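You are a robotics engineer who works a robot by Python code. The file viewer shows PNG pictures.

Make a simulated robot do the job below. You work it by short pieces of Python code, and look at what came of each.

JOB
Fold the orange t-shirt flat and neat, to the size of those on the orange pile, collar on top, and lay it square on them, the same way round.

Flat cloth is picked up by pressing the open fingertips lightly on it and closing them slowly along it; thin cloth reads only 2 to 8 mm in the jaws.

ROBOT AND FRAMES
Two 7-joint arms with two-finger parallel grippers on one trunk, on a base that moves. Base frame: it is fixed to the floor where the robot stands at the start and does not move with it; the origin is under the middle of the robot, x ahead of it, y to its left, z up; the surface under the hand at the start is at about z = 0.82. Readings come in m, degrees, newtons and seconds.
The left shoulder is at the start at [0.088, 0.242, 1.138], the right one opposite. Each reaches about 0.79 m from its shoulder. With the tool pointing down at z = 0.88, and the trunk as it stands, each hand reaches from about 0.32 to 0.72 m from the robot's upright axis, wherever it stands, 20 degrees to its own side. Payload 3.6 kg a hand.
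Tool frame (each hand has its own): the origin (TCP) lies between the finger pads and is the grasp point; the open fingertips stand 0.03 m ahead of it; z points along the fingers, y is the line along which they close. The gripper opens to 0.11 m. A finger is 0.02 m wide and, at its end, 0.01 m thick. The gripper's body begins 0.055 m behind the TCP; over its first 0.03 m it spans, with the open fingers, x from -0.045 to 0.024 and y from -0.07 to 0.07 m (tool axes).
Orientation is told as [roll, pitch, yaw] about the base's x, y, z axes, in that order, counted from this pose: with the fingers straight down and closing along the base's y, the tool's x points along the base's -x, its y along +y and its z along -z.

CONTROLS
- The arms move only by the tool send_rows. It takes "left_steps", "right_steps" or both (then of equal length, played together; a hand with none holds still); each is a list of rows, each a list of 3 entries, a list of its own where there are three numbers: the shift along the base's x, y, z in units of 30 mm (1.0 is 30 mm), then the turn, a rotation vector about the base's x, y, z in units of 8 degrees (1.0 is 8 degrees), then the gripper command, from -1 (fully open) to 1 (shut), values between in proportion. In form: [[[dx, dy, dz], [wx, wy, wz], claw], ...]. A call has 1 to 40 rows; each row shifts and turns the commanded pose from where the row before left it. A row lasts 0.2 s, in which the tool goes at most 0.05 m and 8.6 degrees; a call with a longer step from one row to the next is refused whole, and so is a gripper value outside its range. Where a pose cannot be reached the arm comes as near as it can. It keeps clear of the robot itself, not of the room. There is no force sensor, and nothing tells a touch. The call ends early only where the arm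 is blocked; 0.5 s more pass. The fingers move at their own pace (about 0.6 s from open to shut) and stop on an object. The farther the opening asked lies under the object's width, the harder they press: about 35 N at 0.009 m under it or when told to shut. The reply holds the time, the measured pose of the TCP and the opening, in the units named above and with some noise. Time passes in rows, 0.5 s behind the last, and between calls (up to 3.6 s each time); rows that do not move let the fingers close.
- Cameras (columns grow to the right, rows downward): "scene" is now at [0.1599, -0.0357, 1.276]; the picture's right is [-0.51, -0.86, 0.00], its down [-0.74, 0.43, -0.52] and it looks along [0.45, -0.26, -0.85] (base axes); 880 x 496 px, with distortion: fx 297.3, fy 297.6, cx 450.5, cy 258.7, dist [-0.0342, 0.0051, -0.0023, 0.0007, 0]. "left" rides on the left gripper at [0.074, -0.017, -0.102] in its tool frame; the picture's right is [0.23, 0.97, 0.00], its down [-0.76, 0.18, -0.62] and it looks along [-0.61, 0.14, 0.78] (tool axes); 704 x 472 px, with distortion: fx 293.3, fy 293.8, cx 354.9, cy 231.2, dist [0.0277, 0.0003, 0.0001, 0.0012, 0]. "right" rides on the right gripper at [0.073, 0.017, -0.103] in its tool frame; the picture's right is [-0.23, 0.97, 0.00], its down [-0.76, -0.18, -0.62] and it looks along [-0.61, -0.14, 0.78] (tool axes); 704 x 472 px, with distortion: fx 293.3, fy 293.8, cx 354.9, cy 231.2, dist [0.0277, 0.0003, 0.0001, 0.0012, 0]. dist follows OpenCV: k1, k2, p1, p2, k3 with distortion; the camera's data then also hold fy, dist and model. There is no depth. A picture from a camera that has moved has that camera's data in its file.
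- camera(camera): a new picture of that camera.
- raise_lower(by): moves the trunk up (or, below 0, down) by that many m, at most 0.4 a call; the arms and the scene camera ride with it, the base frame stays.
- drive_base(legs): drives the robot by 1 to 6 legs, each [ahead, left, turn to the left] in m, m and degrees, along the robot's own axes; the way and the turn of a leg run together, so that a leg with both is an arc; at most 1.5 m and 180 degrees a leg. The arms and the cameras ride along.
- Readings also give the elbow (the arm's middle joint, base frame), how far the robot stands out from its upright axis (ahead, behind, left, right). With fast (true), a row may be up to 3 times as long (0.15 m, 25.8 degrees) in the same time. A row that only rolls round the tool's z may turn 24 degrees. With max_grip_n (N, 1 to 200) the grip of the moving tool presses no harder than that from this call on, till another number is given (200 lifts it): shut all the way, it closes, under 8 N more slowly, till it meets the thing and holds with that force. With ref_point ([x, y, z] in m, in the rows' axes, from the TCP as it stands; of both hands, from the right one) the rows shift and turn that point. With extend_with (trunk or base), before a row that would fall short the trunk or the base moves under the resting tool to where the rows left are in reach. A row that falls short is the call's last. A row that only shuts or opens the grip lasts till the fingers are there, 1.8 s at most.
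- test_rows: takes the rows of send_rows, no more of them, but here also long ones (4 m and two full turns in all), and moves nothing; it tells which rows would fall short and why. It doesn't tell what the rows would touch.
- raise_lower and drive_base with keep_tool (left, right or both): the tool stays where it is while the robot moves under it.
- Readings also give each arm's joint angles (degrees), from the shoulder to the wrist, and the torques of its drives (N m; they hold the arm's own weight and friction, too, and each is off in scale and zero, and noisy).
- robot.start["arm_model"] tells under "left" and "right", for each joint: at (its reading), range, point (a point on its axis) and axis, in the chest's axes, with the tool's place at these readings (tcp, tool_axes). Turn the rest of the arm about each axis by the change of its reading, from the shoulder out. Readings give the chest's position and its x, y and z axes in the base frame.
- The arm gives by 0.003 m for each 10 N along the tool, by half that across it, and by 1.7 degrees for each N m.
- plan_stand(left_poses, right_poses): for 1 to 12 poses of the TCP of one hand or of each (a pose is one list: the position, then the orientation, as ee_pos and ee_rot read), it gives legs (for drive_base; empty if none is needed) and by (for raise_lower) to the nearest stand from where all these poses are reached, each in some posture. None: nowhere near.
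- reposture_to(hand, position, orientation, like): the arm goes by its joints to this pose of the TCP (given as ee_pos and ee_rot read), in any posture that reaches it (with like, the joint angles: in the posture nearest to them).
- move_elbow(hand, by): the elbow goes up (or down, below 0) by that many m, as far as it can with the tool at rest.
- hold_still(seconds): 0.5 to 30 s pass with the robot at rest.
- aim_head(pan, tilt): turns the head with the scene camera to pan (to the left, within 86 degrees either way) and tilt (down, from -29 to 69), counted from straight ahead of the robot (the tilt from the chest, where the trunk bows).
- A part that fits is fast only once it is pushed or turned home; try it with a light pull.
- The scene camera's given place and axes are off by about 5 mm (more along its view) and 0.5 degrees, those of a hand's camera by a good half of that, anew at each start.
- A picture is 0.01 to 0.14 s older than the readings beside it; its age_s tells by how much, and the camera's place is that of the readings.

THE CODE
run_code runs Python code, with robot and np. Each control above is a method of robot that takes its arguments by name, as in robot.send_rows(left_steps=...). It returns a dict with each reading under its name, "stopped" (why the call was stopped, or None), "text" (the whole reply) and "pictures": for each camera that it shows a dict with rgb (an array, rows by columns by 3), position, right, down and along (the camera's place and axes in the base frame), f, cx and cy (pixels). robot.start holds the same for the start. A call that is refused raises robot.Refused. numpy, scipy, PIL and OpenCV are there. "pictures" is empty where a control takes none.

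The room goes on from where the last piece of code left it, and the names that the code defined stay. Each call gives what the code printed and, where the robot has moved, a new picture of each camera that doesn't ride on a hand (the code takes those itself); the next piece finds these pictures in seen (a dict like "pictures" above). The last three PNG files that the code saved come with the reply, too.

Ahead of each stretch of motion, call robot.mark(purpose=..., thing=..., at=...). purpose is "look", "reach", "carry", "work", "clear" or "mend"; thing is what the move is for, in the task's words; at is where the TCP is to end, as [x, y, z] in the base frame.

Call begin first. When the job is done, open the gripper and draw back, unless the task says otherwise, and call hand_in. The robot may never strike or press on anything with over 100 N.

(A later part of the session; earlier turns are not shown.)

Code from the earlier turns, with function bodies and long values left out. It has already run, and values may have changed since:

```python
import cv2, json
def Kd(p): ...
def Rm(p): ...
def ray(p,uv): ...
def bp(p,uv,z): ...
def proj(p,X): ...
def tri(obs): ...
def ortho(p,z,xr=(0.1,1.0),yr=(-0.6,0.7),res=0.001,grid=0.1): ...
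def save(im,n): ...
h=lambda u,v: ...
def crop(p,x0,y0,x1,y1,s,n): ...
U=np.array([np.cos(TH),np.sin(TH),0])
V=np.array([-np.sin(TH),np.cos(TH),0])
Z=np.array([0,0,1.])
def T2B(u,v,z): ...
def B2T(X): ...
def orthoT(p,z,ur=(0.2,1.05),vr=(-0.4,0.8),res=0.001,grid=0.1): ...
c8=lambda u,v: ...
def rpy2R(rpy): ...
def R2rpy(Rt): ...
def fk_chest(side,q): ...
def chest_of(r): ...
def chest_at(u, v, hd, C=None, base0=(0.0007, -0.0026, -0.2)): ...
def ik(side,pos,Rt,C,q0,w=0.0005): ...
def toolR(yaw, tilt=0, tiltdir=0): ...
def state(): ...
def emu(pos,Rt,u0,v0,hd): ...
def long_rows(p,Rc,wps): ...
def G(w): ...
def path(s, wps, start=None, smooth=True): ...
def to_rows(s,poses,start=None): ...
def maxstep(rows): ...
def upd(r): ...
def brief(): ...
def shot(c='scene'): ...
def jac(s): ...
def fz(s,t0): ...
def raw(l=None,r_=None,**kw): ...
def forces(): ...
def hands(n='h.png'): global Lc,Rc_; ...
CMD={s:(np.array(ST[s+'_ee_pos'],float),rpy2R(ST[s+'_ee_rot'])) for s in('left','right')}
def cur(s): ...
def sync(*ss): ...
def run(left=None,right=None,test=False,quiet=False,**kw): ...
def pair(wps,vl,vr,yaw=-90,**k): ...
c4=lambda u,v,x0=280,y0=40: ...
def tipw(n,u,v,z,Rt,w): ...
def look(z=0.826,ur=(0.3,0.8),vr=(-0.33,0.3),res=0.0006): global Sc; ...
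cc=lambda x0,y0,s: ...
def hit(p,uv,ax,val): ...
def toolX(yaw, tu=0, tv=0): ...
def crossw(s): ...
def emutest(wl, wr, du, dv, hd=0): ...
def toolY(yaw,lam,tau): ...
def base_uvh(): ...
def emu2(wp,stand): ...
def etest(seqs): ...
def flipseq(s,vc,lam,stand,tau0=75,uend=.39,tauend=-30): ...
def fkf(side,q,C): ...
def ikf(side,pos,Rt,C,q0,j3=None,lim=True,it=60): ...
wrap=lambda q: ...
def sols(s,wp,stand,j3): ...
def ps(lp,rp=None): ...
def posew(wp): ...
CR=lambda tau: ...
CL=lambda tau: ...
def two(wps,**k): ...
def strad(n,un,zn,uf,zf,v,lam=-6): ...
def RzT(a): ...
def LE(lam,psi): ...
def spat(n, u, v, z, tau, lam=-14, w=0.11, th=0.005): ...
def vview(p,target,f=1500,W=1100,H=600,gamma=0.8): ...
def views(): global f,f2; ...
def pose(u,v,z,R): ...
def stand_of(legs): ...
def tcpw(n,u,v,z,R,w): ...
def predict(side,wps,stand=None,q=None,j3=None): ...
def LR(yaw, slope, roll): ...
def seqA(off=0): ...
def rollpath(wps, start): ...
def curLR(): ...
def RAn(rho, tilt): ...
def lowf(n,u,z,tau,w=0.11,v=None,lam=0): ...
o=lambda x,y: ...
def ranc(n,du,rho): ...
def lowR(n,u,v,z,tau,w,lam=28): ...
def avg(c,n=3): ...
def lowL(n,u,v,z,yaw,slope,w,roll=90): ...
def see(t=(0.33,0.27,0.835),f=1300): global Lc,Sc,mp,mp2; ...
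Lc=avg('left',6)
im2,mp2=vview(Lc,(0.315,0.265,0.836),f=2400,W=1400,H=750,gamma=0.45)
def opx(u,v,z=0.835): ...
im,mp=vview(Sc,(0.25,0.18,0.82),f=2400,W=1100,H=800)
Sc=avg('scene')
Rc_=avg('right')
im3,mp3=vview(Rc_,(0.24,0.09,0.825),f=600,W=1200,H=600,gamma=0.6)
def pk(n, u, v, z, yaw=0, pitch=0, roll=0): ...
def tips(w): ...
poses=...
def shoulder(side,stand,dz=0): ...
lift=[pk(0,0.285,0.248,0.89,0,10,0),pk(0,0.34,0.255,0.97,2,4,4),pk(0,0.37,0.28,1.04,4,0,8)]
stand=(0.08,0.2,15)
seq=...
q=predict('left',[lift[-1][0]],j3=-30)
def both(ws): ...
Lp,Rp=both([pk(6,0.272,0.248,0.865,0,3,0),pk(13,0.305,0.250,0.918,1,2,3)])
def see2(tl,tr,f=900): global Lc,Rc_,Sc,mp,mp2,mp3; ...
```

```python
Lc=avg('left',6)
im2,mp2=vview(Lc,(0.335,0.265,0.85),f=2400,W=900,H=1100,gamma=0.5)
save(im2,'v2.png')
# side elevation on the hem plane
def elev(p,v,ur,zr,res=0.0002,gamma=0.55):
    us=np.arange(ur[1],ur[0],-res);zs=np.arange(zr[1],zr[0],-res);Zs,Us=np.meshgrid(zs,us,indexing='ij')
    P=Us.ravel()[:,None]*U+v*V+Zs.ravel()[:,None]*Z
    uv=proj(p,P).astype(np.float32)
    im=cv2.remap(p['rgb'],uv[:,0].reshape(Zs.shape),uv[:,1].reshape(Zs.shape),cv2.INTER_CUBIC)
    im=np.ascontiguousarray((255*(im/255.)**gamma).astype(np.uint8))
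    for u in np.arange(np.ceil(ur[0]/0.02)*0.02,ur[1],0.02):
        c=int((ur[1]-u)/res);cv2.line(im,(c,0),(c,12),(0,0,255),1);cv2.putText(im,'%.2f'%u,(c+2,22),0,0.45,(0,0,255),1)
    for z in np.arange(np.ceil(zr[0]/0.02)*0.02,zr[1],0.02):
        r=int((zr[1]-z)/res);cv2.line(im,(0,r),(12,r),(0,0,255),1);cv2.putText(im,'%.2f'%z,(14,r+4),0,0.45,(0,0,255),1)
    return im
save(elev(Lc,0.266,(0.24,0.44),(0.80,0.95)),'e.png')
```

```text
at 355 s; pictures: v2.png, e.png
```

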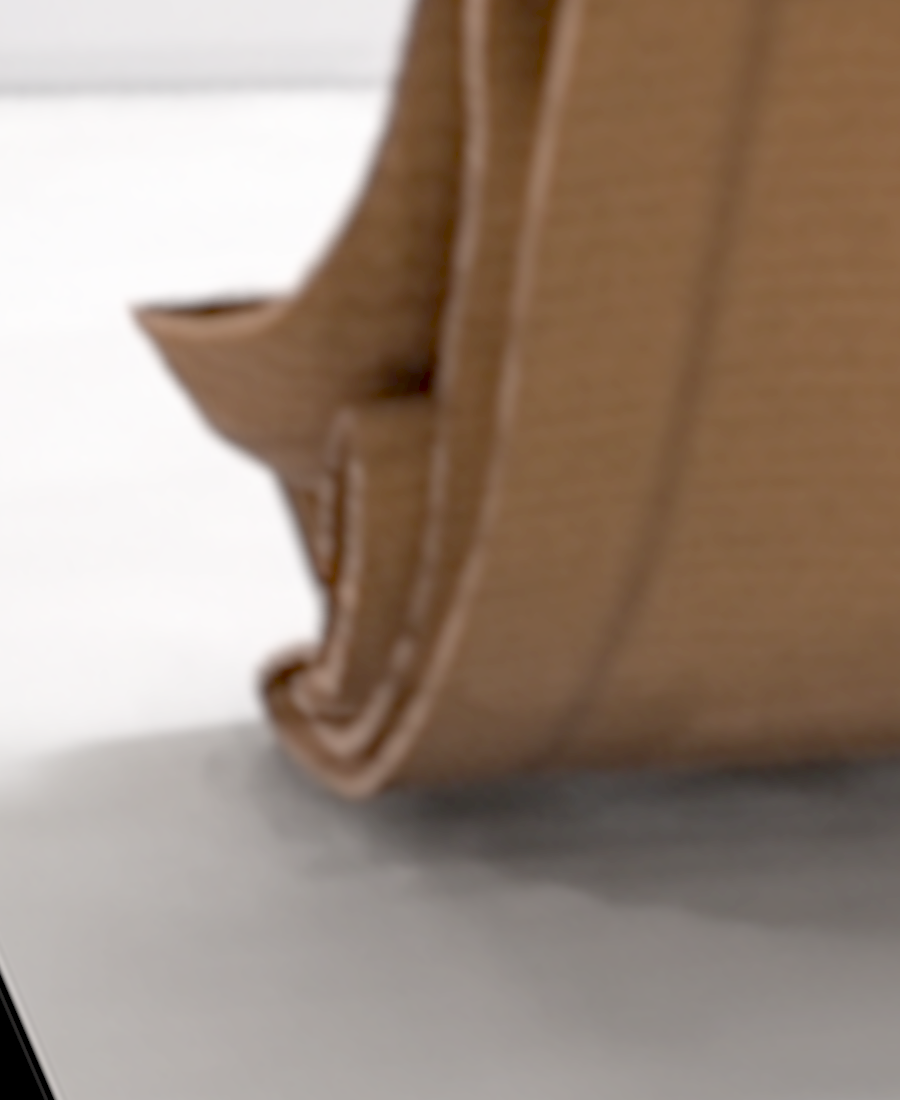

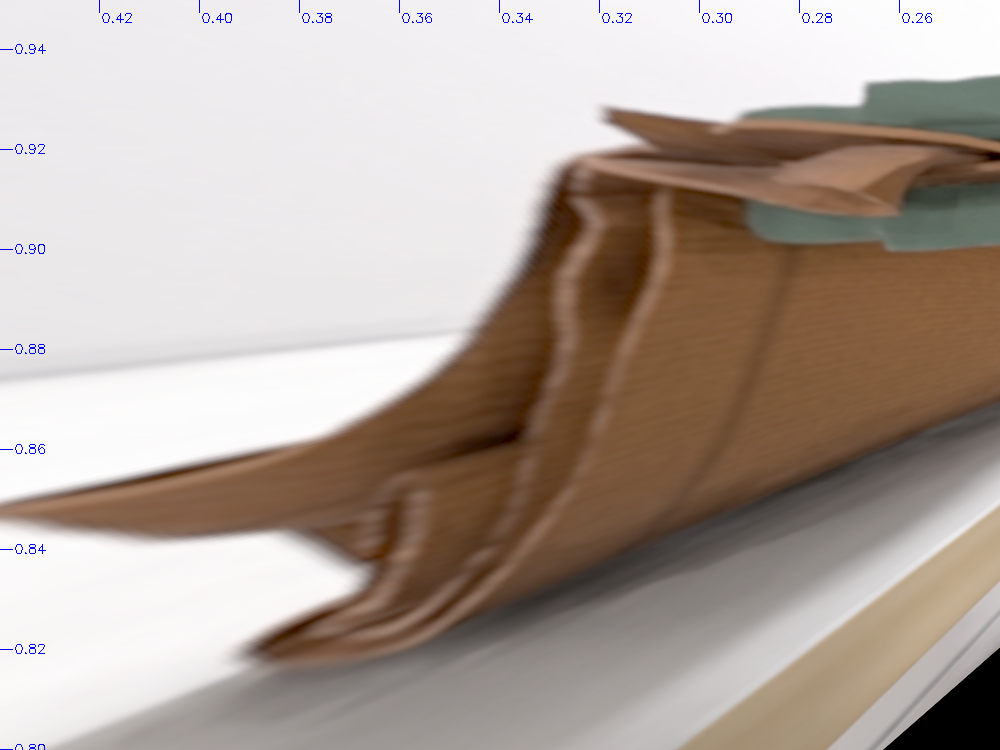

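```python
Lp,Rp=both([pk(5,0.315,0.247,0.909,2,18,4),pk(16,0.42,0.225,0.908,2,20,4)])
print([tips(w).round(3) for w in pk(16,0.42,0.225,0.908,2,20,4)])
if run(Lp,Rp,test=True):
    run(Lp,Rp)
see2((0.43,0.24,0.865),(0.42,0.06,0.865))
save(elev(Lc,0.243,(0.35,0.55),(0.80,0.95)),'e.png')
```

```text
[array([0.42 , 0.225, 0.908]), array([0.401, 0.084, 0.929])]
{'left_steps': (0.0137, 4.25), 'right_steps': (0.0135, 4.25)} every row is in reach
left uvz [0.3919 0.2238 0.9185] rpy [68.9, -3.6, -101.9] w 0.0082 q [69.7, 10.6, -71.8, 78.4, 13.9, -68.8, 4.0] elb [0.017 0.429 0.983]
right uvz [0.3772 0.0687 0.9396] rpy [-69.4, -6.3, 104.2] w 0.0077 q [83.3, 44.5, -90.5, 102.3, 16.9, -43.2, 6.9] elb [ 0.098 -0.279  1.063]
t 359.0 stopped None
[0.285 0.294 0.934] [ 0.325 -0.048  0.951]
at 359 s; pictures: scene, v.png, v2.png, e.png
```

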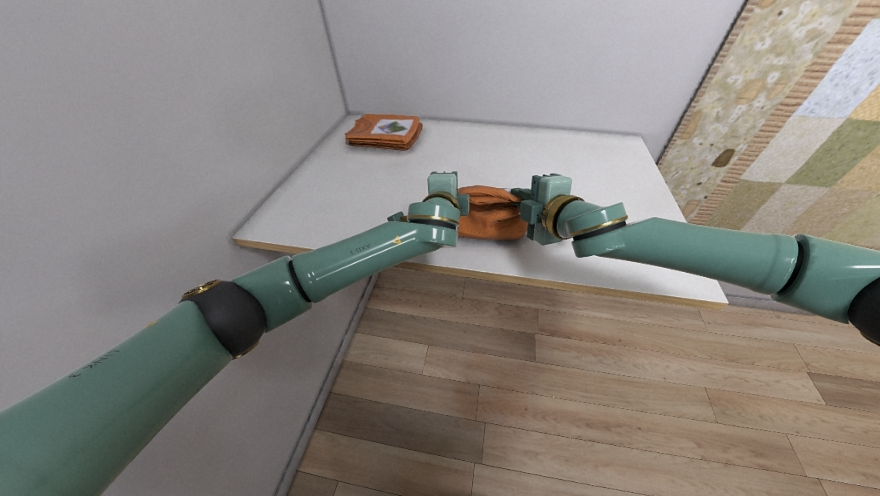

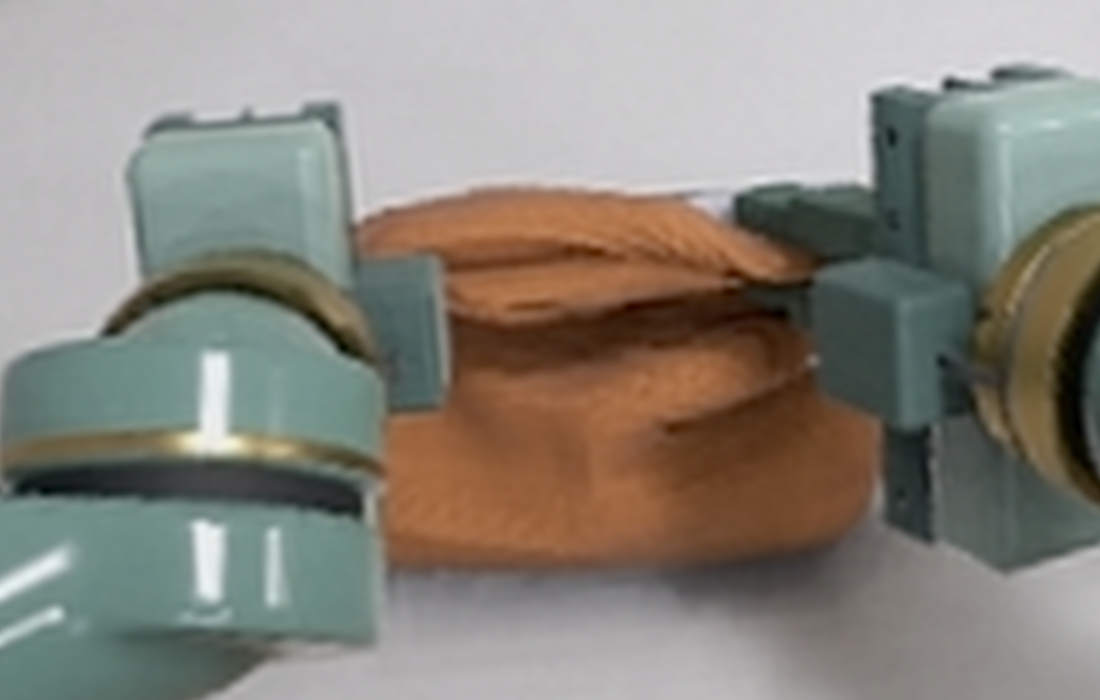

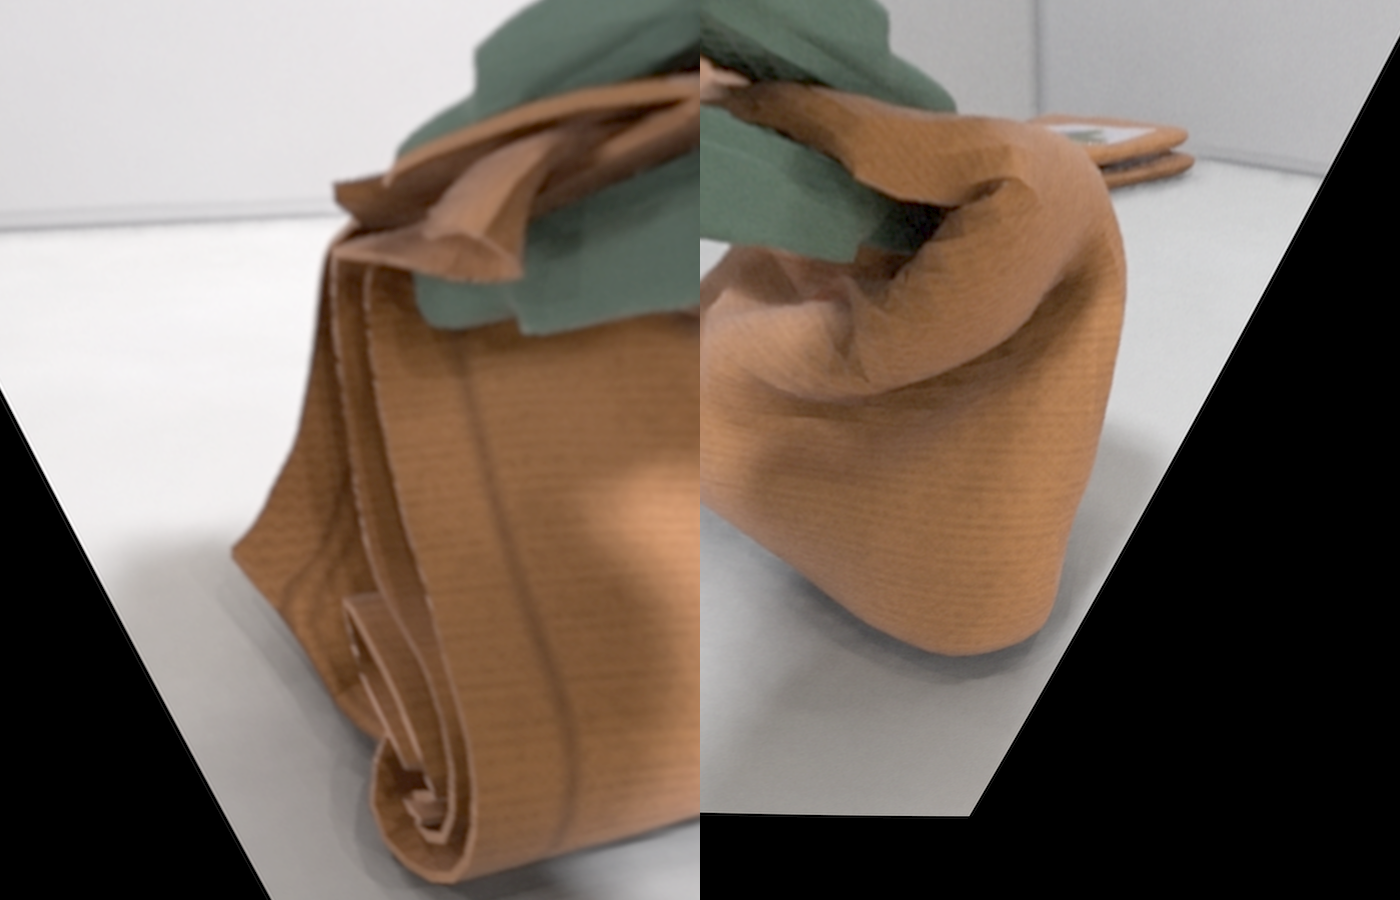

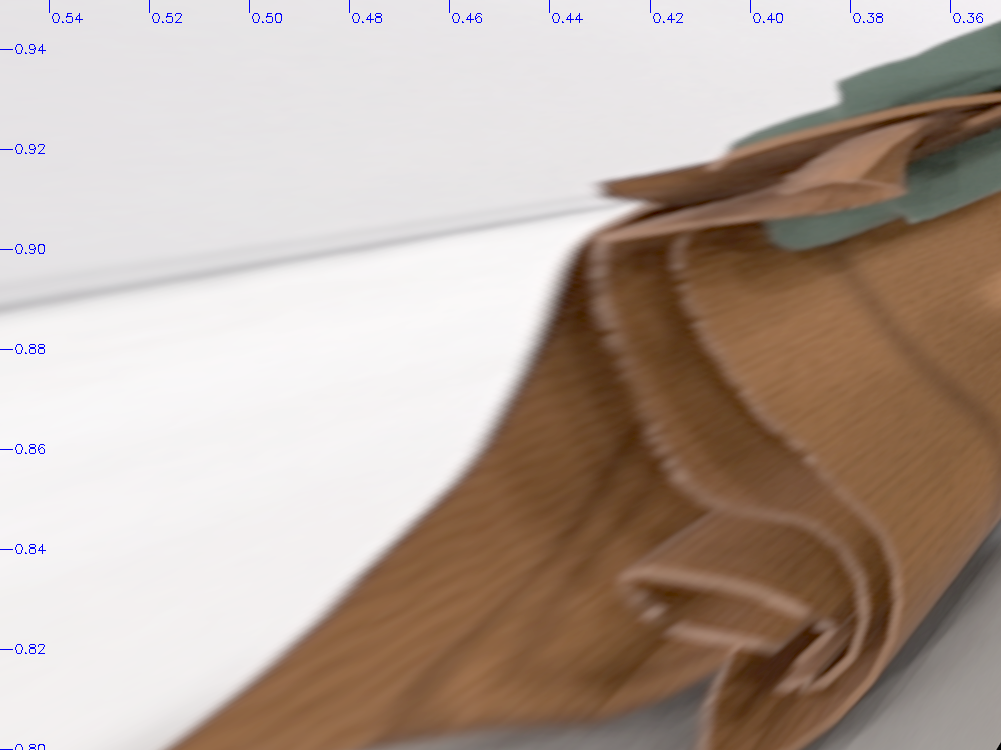

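```python
Lc=avg('left',6)
im2,mp2=vview(Lc,(0.395,0.25,0.84),f=1900,W=1000,H=1100,gamma=0.5)
save(im2,'v2.png')
Sc=avg('scene',4)
save(orthoT(Sc,0.825,(0.28,0.55),(0.0,0.34),0.0004,0.05),'os.png')
Rc_=avg('right',4)
im3,mp3=vview(Rc_,(0.40,0.09,0.86),f=600,W=1100,H=800,gamma=0.6)
save(im3,'v3.png')
```

```text
at 359 s; pictures: v2.png, os.png, v3.png
```

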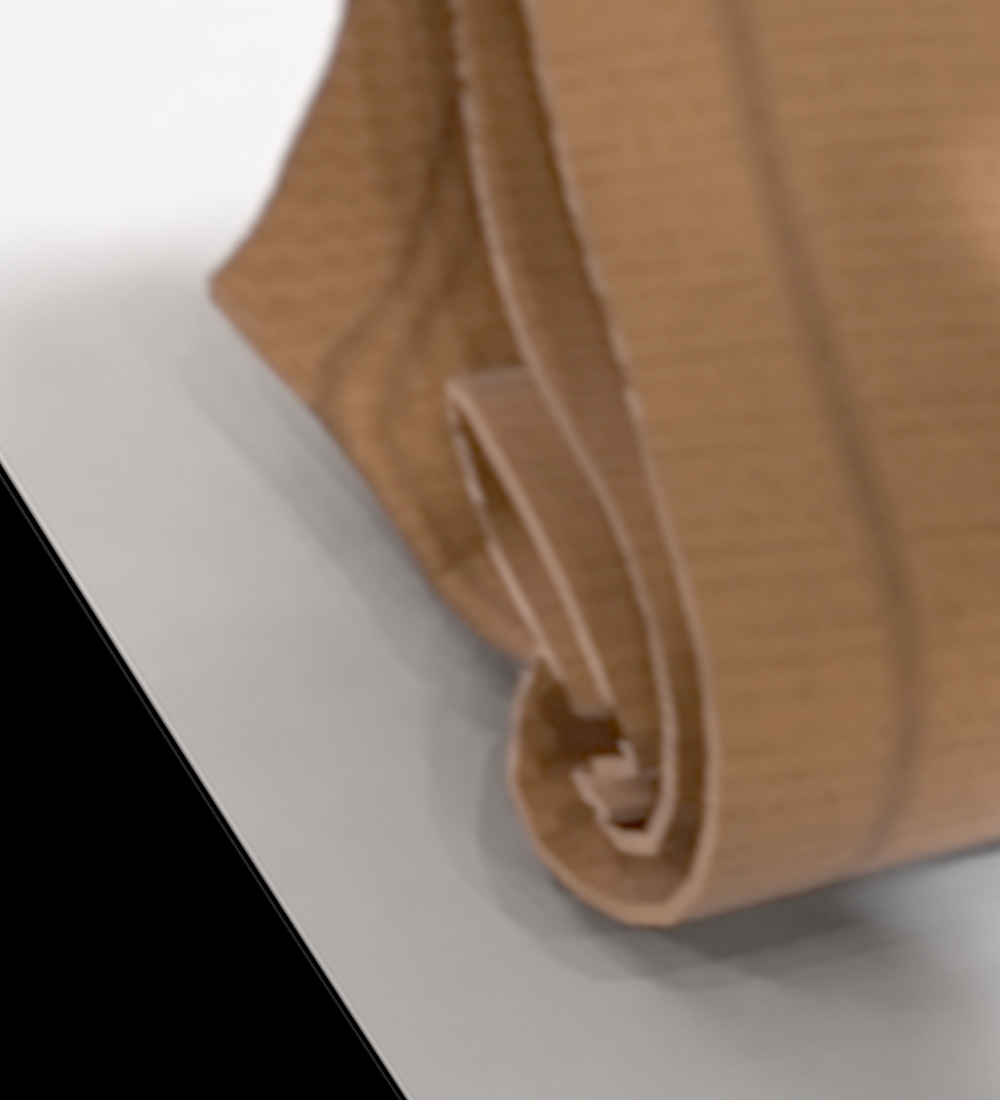

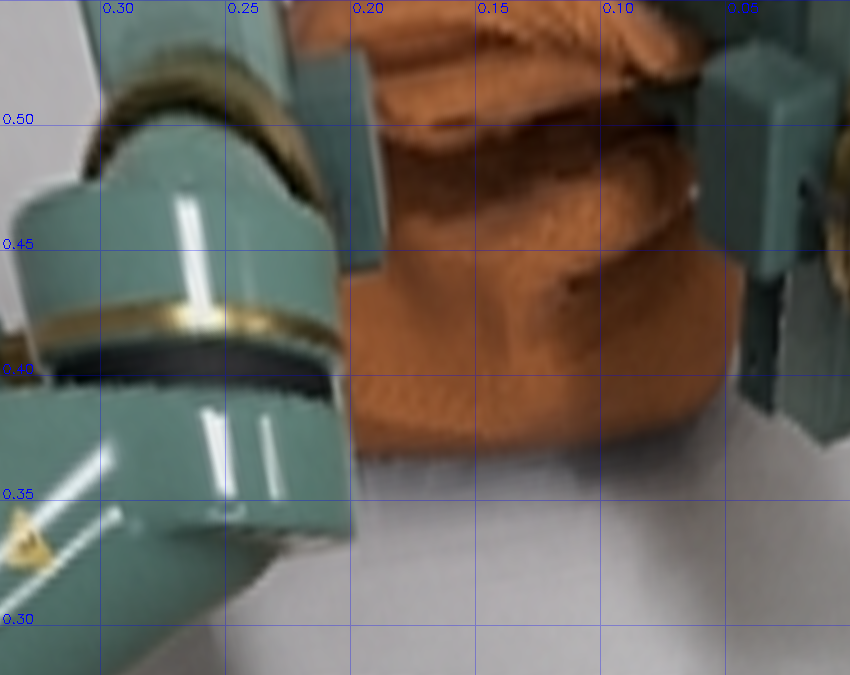

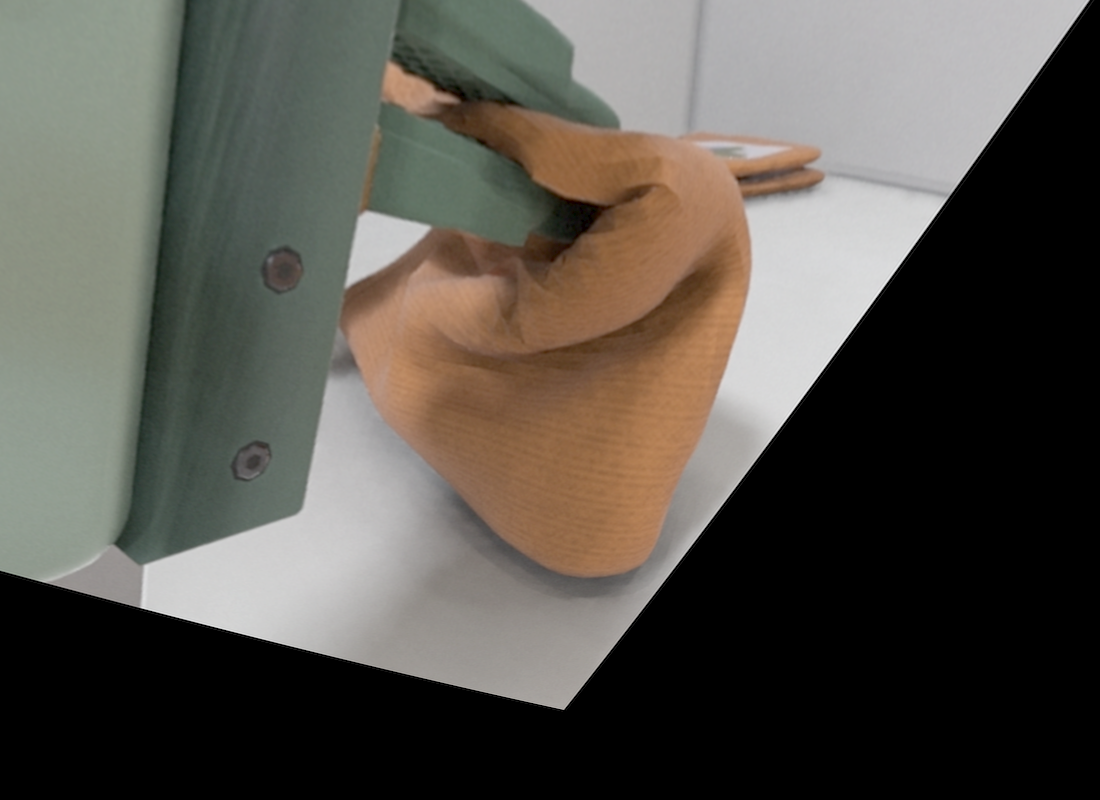

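```python
def sk(n,su,sv,z,psi,pitch=22,roll=8,d=0.07):
    a=np.radians(psi);nn=np.array([np.cos(a),np.sin(a)]);t=np.array([-np.sin(a),np.cos(a)])
    T=np.array([su,sv])-d*nn-0.02*t
    return pk(n,T[0],T[1],z,psi,pitch,roll)
for psi in(-45,-55,-62):
    ws=[sk(8,0.375,0.24,0.905,-3),sk(16,0.38,0.15,0.905,psi/2),sk(26,0.39,0.07,0.905,psi),sk(34,0.46,0.10,0.905,psi)]
    print(psi,[ (tips(w[0]).round(3),tips(w[1]).round(3)) for w in ws[2:]])
    run(*both(ws),test=True)
    predict('left',[w[0] for w in ws]);predict('right',[w[1] for w in ws])
```

```text
-45 [(array([0.326, 0.105, 0.905]), array([0.214, 0.021, 0.936])), (array([0.396, 0.135, 0.905]), array([0.284, 0.051, 0.936]))]
{'left_steps': (0.0209, 2.52), 'right_steps': (0.0214, 2.52)} every row is in reach
left [0.276 0.225 0.917] [ 59.  22. -70. 108.  18. -83.   8.] 0.0 [-0.039  0.484  0.946]
left [0.282 0.169 0.917] [ 67.  23. -77. 104.  21. -60.  -4.] 0.0 [-0.018  0.49   0.976]
left [0.307 0.125 0.917] [ 83.  20. -92.  89.  35. -24. -28.] 0.0001 [0.02  0.482 1.043]
left [0.377 0.155 0.917] [  96.   13. -111.   68.   47.   -1.  -35.] 0.0 [0.046 0.45  1.099]
right [0.253 0.073 0.948] [ 79.  48. -89. 129.  25. -77.  18.] 0.0 [ 0.08  -0.295  1.05 ]
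right [0.209 0.033 0.948] [  68.   43.  -83.  139.   35. -119.   40.] 0.0 [ 0.071 -0.277  1.005]
right [0.187 0.028 0.948] [  44.   22.  -62.  134.   44. -164.   55.] 0.0 [ 0.02  -0.187  0.894]
right [0.257 0.058 0.948] [  60.   23.  -69.  118.   46. -148.   54.] 0.0 [ 0.078 -0.178  0.95 ]
-55 [(array([0.333, 0.116, 0.905]), array([0.208, 0.052, 0.936])), (array([0.403, 0.146, 0.905]), array([0.278, 0.082, 0.936]))]
{'left_steps': (0.021, 3.17), 'right_steps': (0.0213, 3.17)} every row is in reach
left [0.276 0.225 0.917] [ 59.  22. -70. 108.  18. -83.   8.] 0.0 [-0.039  0.484  0.946]
left [0.284 0.177 0.917] [ 70.  26. -79. 104.  23. -51. -10.] 0.0 [-0.019  0.507  0.99 ]
left [0.318 0.139 0.917] [  98.   18. -113.   81.   45.    3.  -38.] 0.0001 [0.038 0.475 1.11 ]
left [0.388 0.169 0.917] [ 104.    5. -135.   55.   43.   29.  -29.] 0.0002 [0.058 0.414 1.135]
right [0.253 0.073 0.948] [ 79.  48. -89. 129.  25. -77.  18.] 0.0 [ 0.08  -0.295  1.05 ]
right [0.199 0.049 0.948] [  62.   36.  -79.  137.   40. -134.   46.] 0.0 [ 0.072 -0.241  0.974]
right [0.183 0.064 0.948] [  36.    5.  -56.  122.   24. -163.   45.] 0.0 [-0.019 -0.099  0.862]
right [0.253 0.094 0.948] [  49.    5.  -57.  107.   28. -153.   45.] 0.0 [ 0.037 -0.089  0.902]
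-62 [(array([0.339, 0.122, 0.905]), array([0.207, 0.074, 0.936])), (array([0.409, 0.152, 0.905]), array([0.277, 0.104, 0.936]))]
{'left_steps': (0.0211, 3.62), 'right_steps': (0.0212, 3.62)} every row is in reach
left [0.276 0.225 0.917] [ 59.  22. -70. 108.  18. -83.   8.] 0.0 [-0.039  0.484  0.946]
left [0.286 0.183 0.917] [ 72.  28. -81. 103.  25. -45. -14.] 0.0 [-0.02   0.517  1.001]
left [0.327 0.147 0.917] [ 106.   12. -129.   73.   42.   23.  -36.] 0.0 [0.049 0.449 1.145]
left [0.397 0.177 0.917] [ 102.   -0. -143.   40.   33.   47.  -25.] 0.0 [0.061 0.389 1.118]
right [0.253 0.073 0.948] [ 79.  48. -89. 129.  25. -77.  18.] 0.0 [ 0.08  -0.295  1.05 ]
right [0.194 0.06  0.948] [  58.   30.  -75.  135.   43. -144.   50.] 0.0 [ 0.066 -0.214  0.949]
right [0.184 0.089 0.948] [  35.   -5.  -53.  113.   11. -160.   41.] 0.0 [-0.037 -0.048  0.862]
right [0.254 0.119 0.948] [  47.   -6.  -52.   96.   15. -151.   42.] 0.0 [ 0.016 -0.035  0.899]
at 359 s; pictures: scene
```

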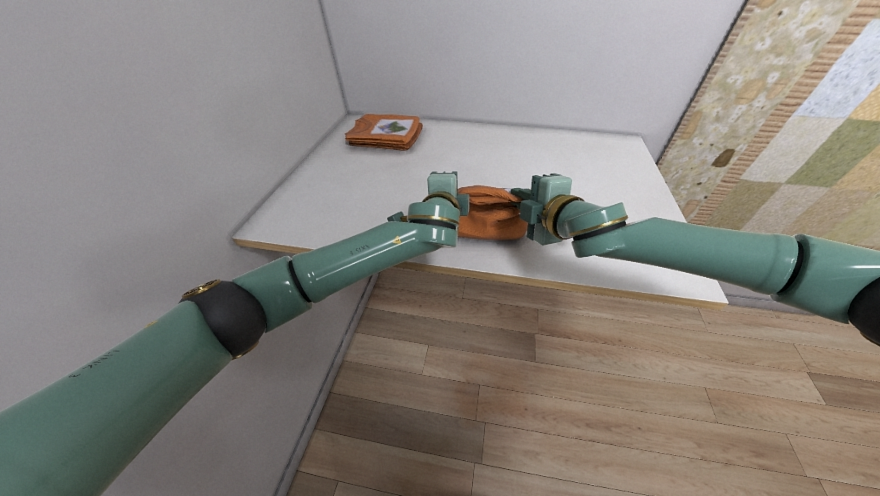

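```python
robot.mark(purpose='mend',thing='curled far edge of the folded orange t-shirt',at=[float(x) for x in pk(14,0.30,0.222,0.903,8,22,12)[0][1]])
ws=[pk(7,0.36,0.228,0.908,4,21,8),pk(14,0.30,0.222,0.903,8,22,12)]
Lp,Rp=both(ws)
if run(Lp,Rp,test=True):
    run(Lp,Rp)
def see3(f=1100):
    tl=tips((0,)+CMD['left']);tr=tips((0,)+CMD['right'])
    dl=B2T(CMD['left'][1][:,2]);dl[2]=0;dl/=np.linalg.norm(dl)
    global Lc,Sc,Rc_,mp,mp2,mp3
    Lc=avg('left');Sc=avg('scene');Rc_=avg('right')
    im2,mp2=vview(Lc,tl+0.03*dl+[0,0,-0.045],f=f,W=750,H=900,gamma=0.6)
    im3,mp3=vview(Rc_,tr+0.015*dl+[0,0,-0.055],f=f*0.6,W=650,H=900,gamma=0.6)
    save(np.hstack([im2,im3]),'v2.png')
    print('tips',tl.round(3),tr.round(3),'cams',B2T(Lc['position']).round(3),B2T(Rc_['position']).round(3))
see3()
```

```text
{'left_steps': (0.0114, 1.27), 'right_steps': (0.0098, 1.27)} every row is in reach
left uvz [0.2721 0.2191 0.915 ] rpy [66.7, -11.0, -92.9] w 0.0082 q [53.8, 14.2, -65.8, 106.5, 14.3, -98.9, 18.8] elb [-0.038  0.441  0.919]
right uvz [0.2819 0.0673 0.9564] rpy [-64.5, -0.9, 112.7] w 0.0076 q [88.9, 52.9, -95.8, 123.3, 26.6, -51.6, 0.2] elb [ 0.078 -0.316  1.09 ]
t 362.5 stopped None
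tips [0.3   0.222 0.903] [0.303 0.084 0.943] cams [0.157 0.274 0.924] [ 0.248 -0.054  0.984]
at 363 s; pictures: scene, v2.png
```

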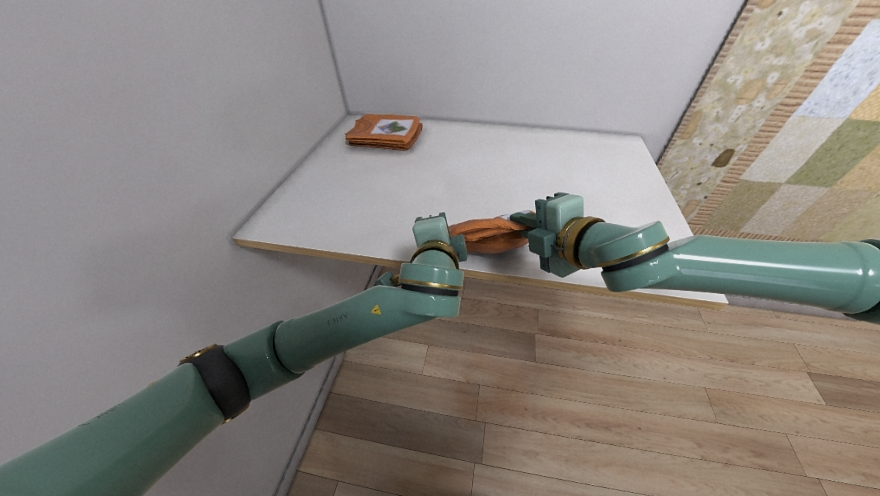

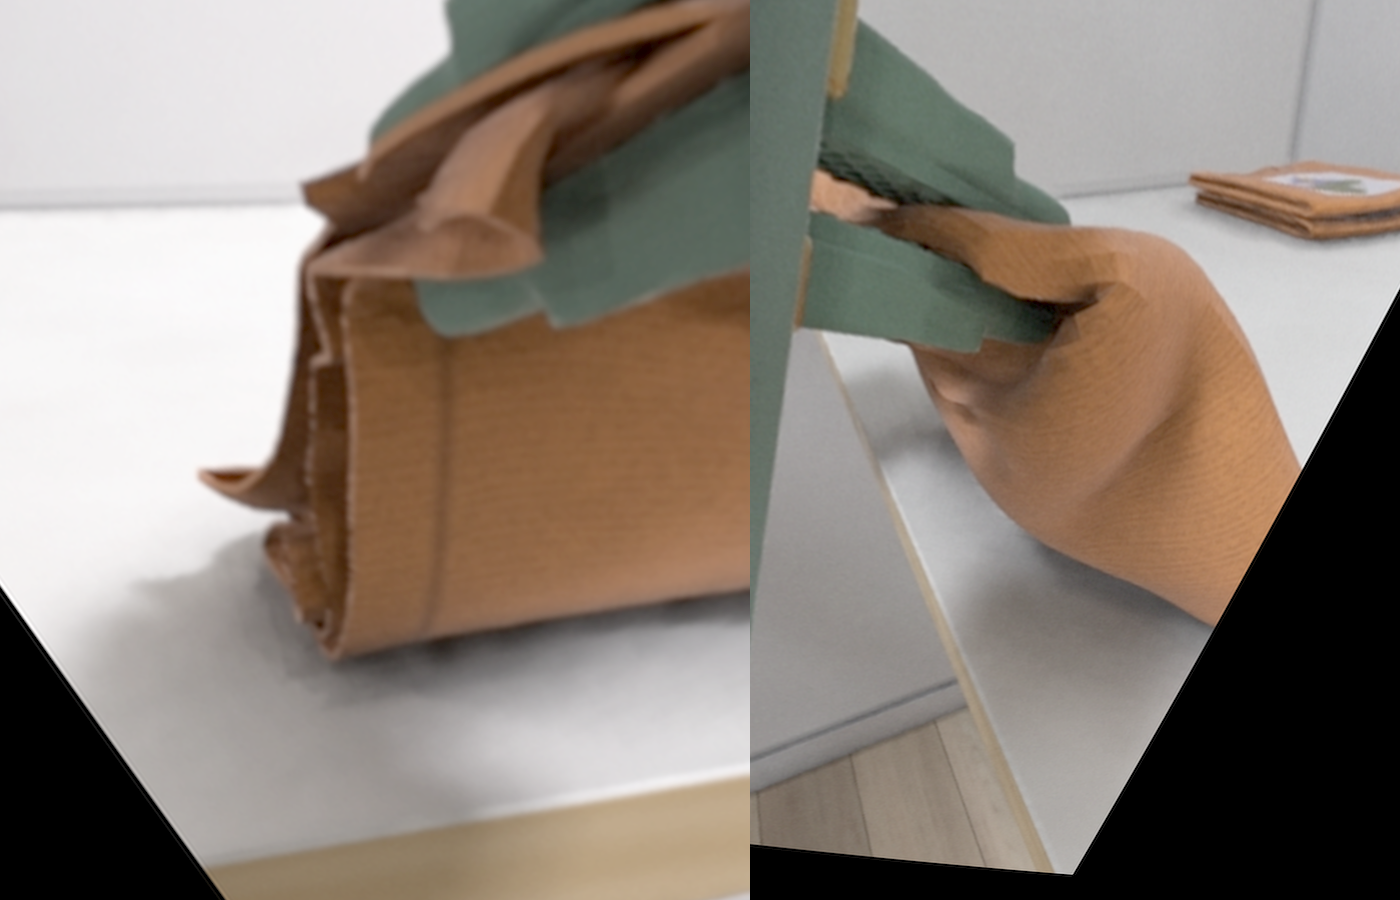

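```python
Lc=avg('left',8)
im2,mp2=vview(Lc,(0.345,0.243,0.838),f=3600,W=1000,H=1100,gamma=0.5)
save(im2,'v2.png')
for b in [(640,960),(520,820),(400,560),(380,500),(480,440)]:
    print(b,hit(Lc,mp2(*b),2,0.821).round(3),hit(Lc,mp2(*b),2,0.83).round(3))
```

```text
(640, 960) [0.326 0.238 0.821] [0.311 0.241 0.83 ]
(520, 820) [0.343 0.242 0.821] [0.327 0.245 0.83 ]
(400, 560) [0.381 0.244 0.821] [0.362 0.247 0.83 ]
(380, 500) [0.392 0.244 0.821] [0.372 0.247 0.83 ]
(480, 440) [0.402 0.235 0.821] [0.381 0.239 0.83 ]
at 363 s; pictures: v2.png
```

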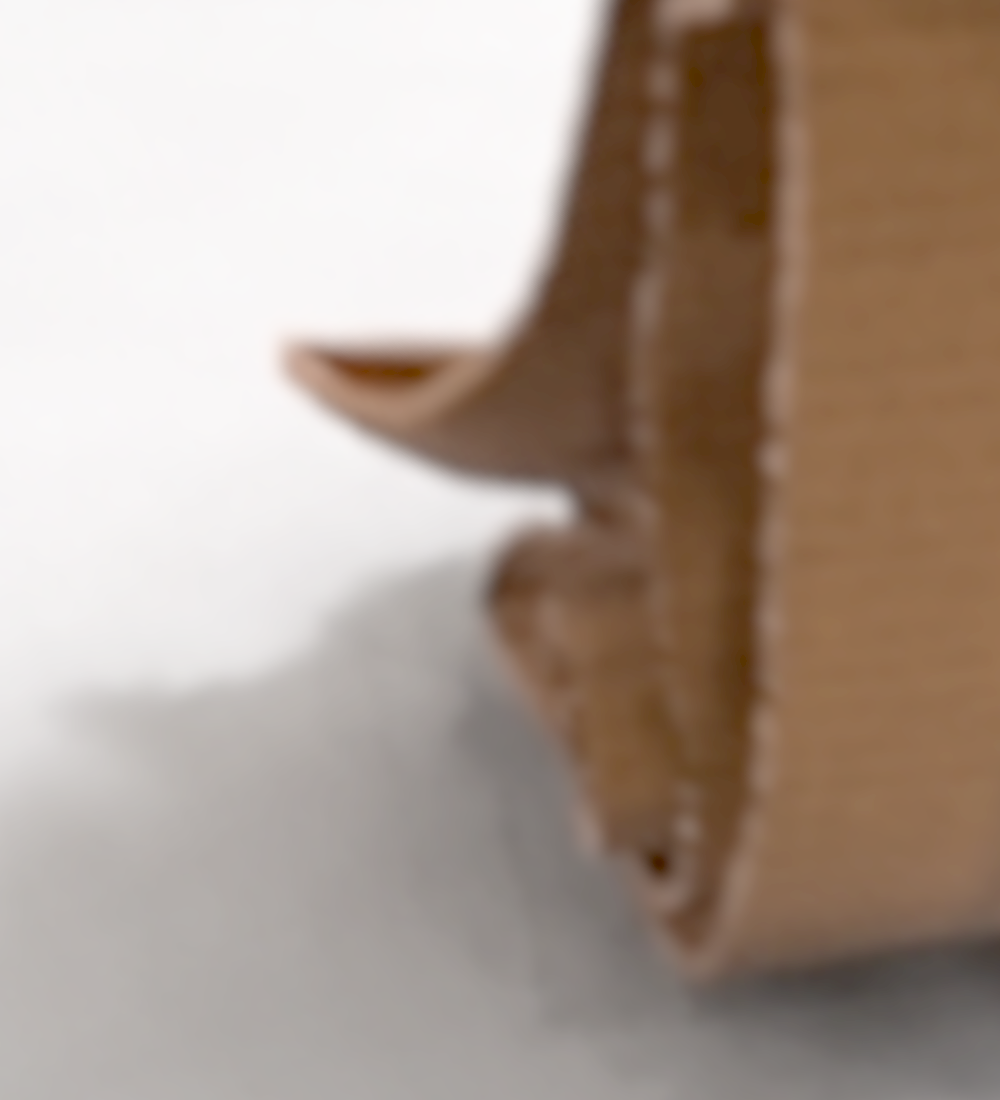

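```python
for b in [(730,300),(800,311),(870,321)]: print(hit(Sc,b,2,0.0).round(3))
ws=[sk(4,0.376,0.21,0.903,15,22,13),sk(11,0.42,0.135,0.903,22,22,14)]
print([(tips(w[0]).round(3),tips(w[1]).round(3)) for w in ws])
run(*both(ws),test=True)
predict('left',[w[0] for w in ws]);predict('right',[w[1] for w in ws])
save(Sc['rgb'],'s.png')
```

```text
[ 0.985 -1.183  0.   ]
[ 0.969 -1.525  0.   ]
[ 0.96  -1.854  0.   ]
[(array([0.314, 0.173, 0.903]), array([0.334, 0.036, 0.945])), (array([0.363, 0.09 , 0.903]), array([ 0.4  , -0.042,  0.948]))]
{'left_steps': (0.0188, 2.47), 'right_steps': (0.02, 2.47)} every row is in reach
left [0.287 0.166 0.915] [  54.   -1.  -66.   92.   10. -105.   25.] 0.0 [-0.025  0.363  0.92 ]
left [0.337 0.08  0.915] [  71.  -21.  -78.   53.   19. -101.   43.] 0.0 [0.017 0.258 1.004]
right [0.315 0.017 0.959] [  98.   60. -104.  114.   32.  -25.  -21.] 0.0002 [ 0.054 -0.344  1.121]
right [ 0.384 -0.063  0.961] [ 126.   51. -146.   91.   40.   19.  -41.] 0.0 [ 0.07  -0.317  1.205]
at 363 s; pictures: scene, s.png
```

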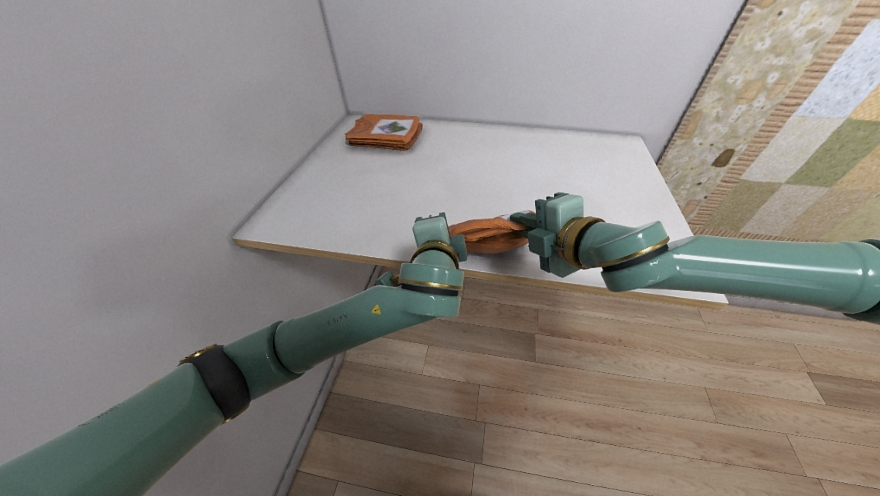

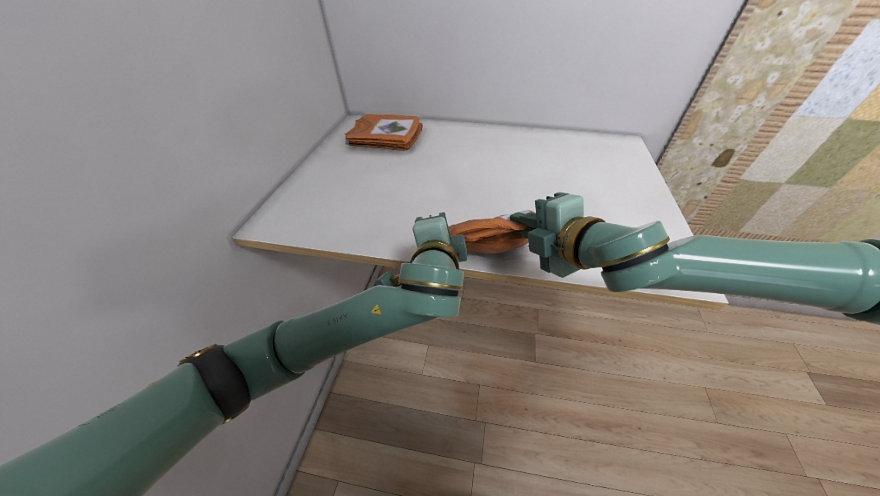

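```python
robot.mark(purpose='carry',thing='folded orange t-shirt to the orange pile, its far edge sliding on the table',at=[float(x) for x in pk(0,0.774,0.586,0.878,2,25,0)[0][1]])
ws=[sk(4,0.376,0.21,0.903,15,22,13),sk(11,0.415,0.145,0.903,22,22,14)]
run(*both(ws))
see3()
```

```text
left uvz [0.3318 0.0905 0.9146] rpy [66.2, -13.1, -78.0] w 0.0082 q [61.3, -20.5, -65.1, 60.0, 3.6, -101.0, 32.9] elb [-0.001  0.259  0.967]
right uvz [ 0.3795 -0.0529  0.9612] rpy [-63.2, 0.9, 127.1] w 0.0076 q [123.6, 53.2, -140.6, 93.9, 35.3, 13.2, -35.3] elb [ 0.068 -0.326  1.195]
t 365.5 stopped None
tips [0.358 0.1   0.903] [ 0.395 -0.032  0.948] cams [0.207 0.114 0.922] [ 0.377 -0.177  0.993]
at 366 s; pictures: scene, v2.png
```

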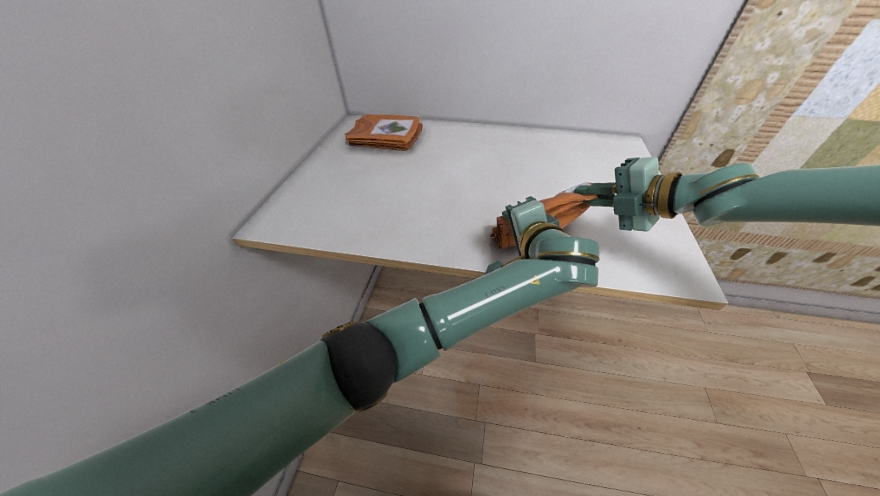

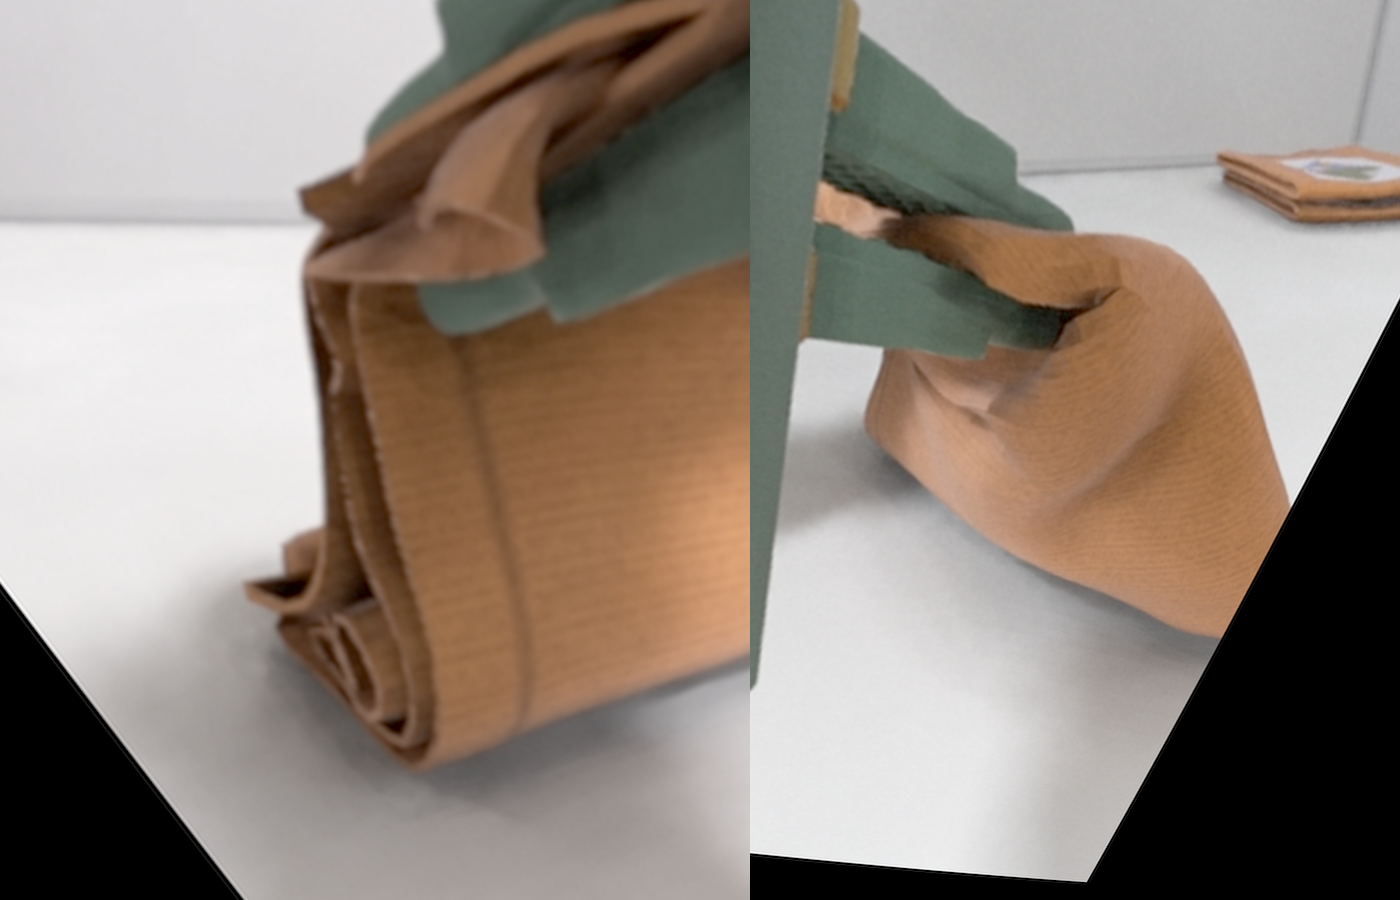

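```python
def drive(du,dv,dh=0):
    u0,v0,h=base_uvh();a=np.radians(h)
    r=robot.drive_base(legs=[[float(du*np.cos(a)+dv*np.sin(a)),float(-du*np.sin(a)+dv*np.cos(a)),float(dh)]]);upd(r);sync();brief()
    print(np.round(base_uvh(),4))
    if r['stopped']: print(r['text'])
    return r
print(hit(Lc,mp2(425,768),2,0.821).round(3),hit(Lc,mp2(280,635),2,0.825).round(3))
r=drive(0.095,-0.195)
see3()
```

```text
[0.346 0.104 0.821] [0.38  0.128 0.825]
left uvz [ 0.4251 -0.0991  0.9149] rpy [66.2, -13.1, -77.9] w 0.0082 q [61.3, -20.5, -65.0, 60.0, 3.6, -101.1, 32.8] elb [0.093 0.069 0.967]
right uvz [ 0.4727 -0.2423  0.9617] rpy [-63.3, 0.8, 127.7] w 0.0076 q [123.9, 53.0, -141.1, 93.5, 34.8, 14.3, -35.3] elb [ 0.163 -0.515  1.196]
t 368.4 stopped None
[-0.1991 -0.0937  9.7   ]
tips [ 0.451 -0.089  0.903] [ 0.489 -0.221  0.948] cams [ 0.3   -0.075  0.922] [ 0.472 -0.368  0.992]
at 369 s; pictures: scene, v2.png
```

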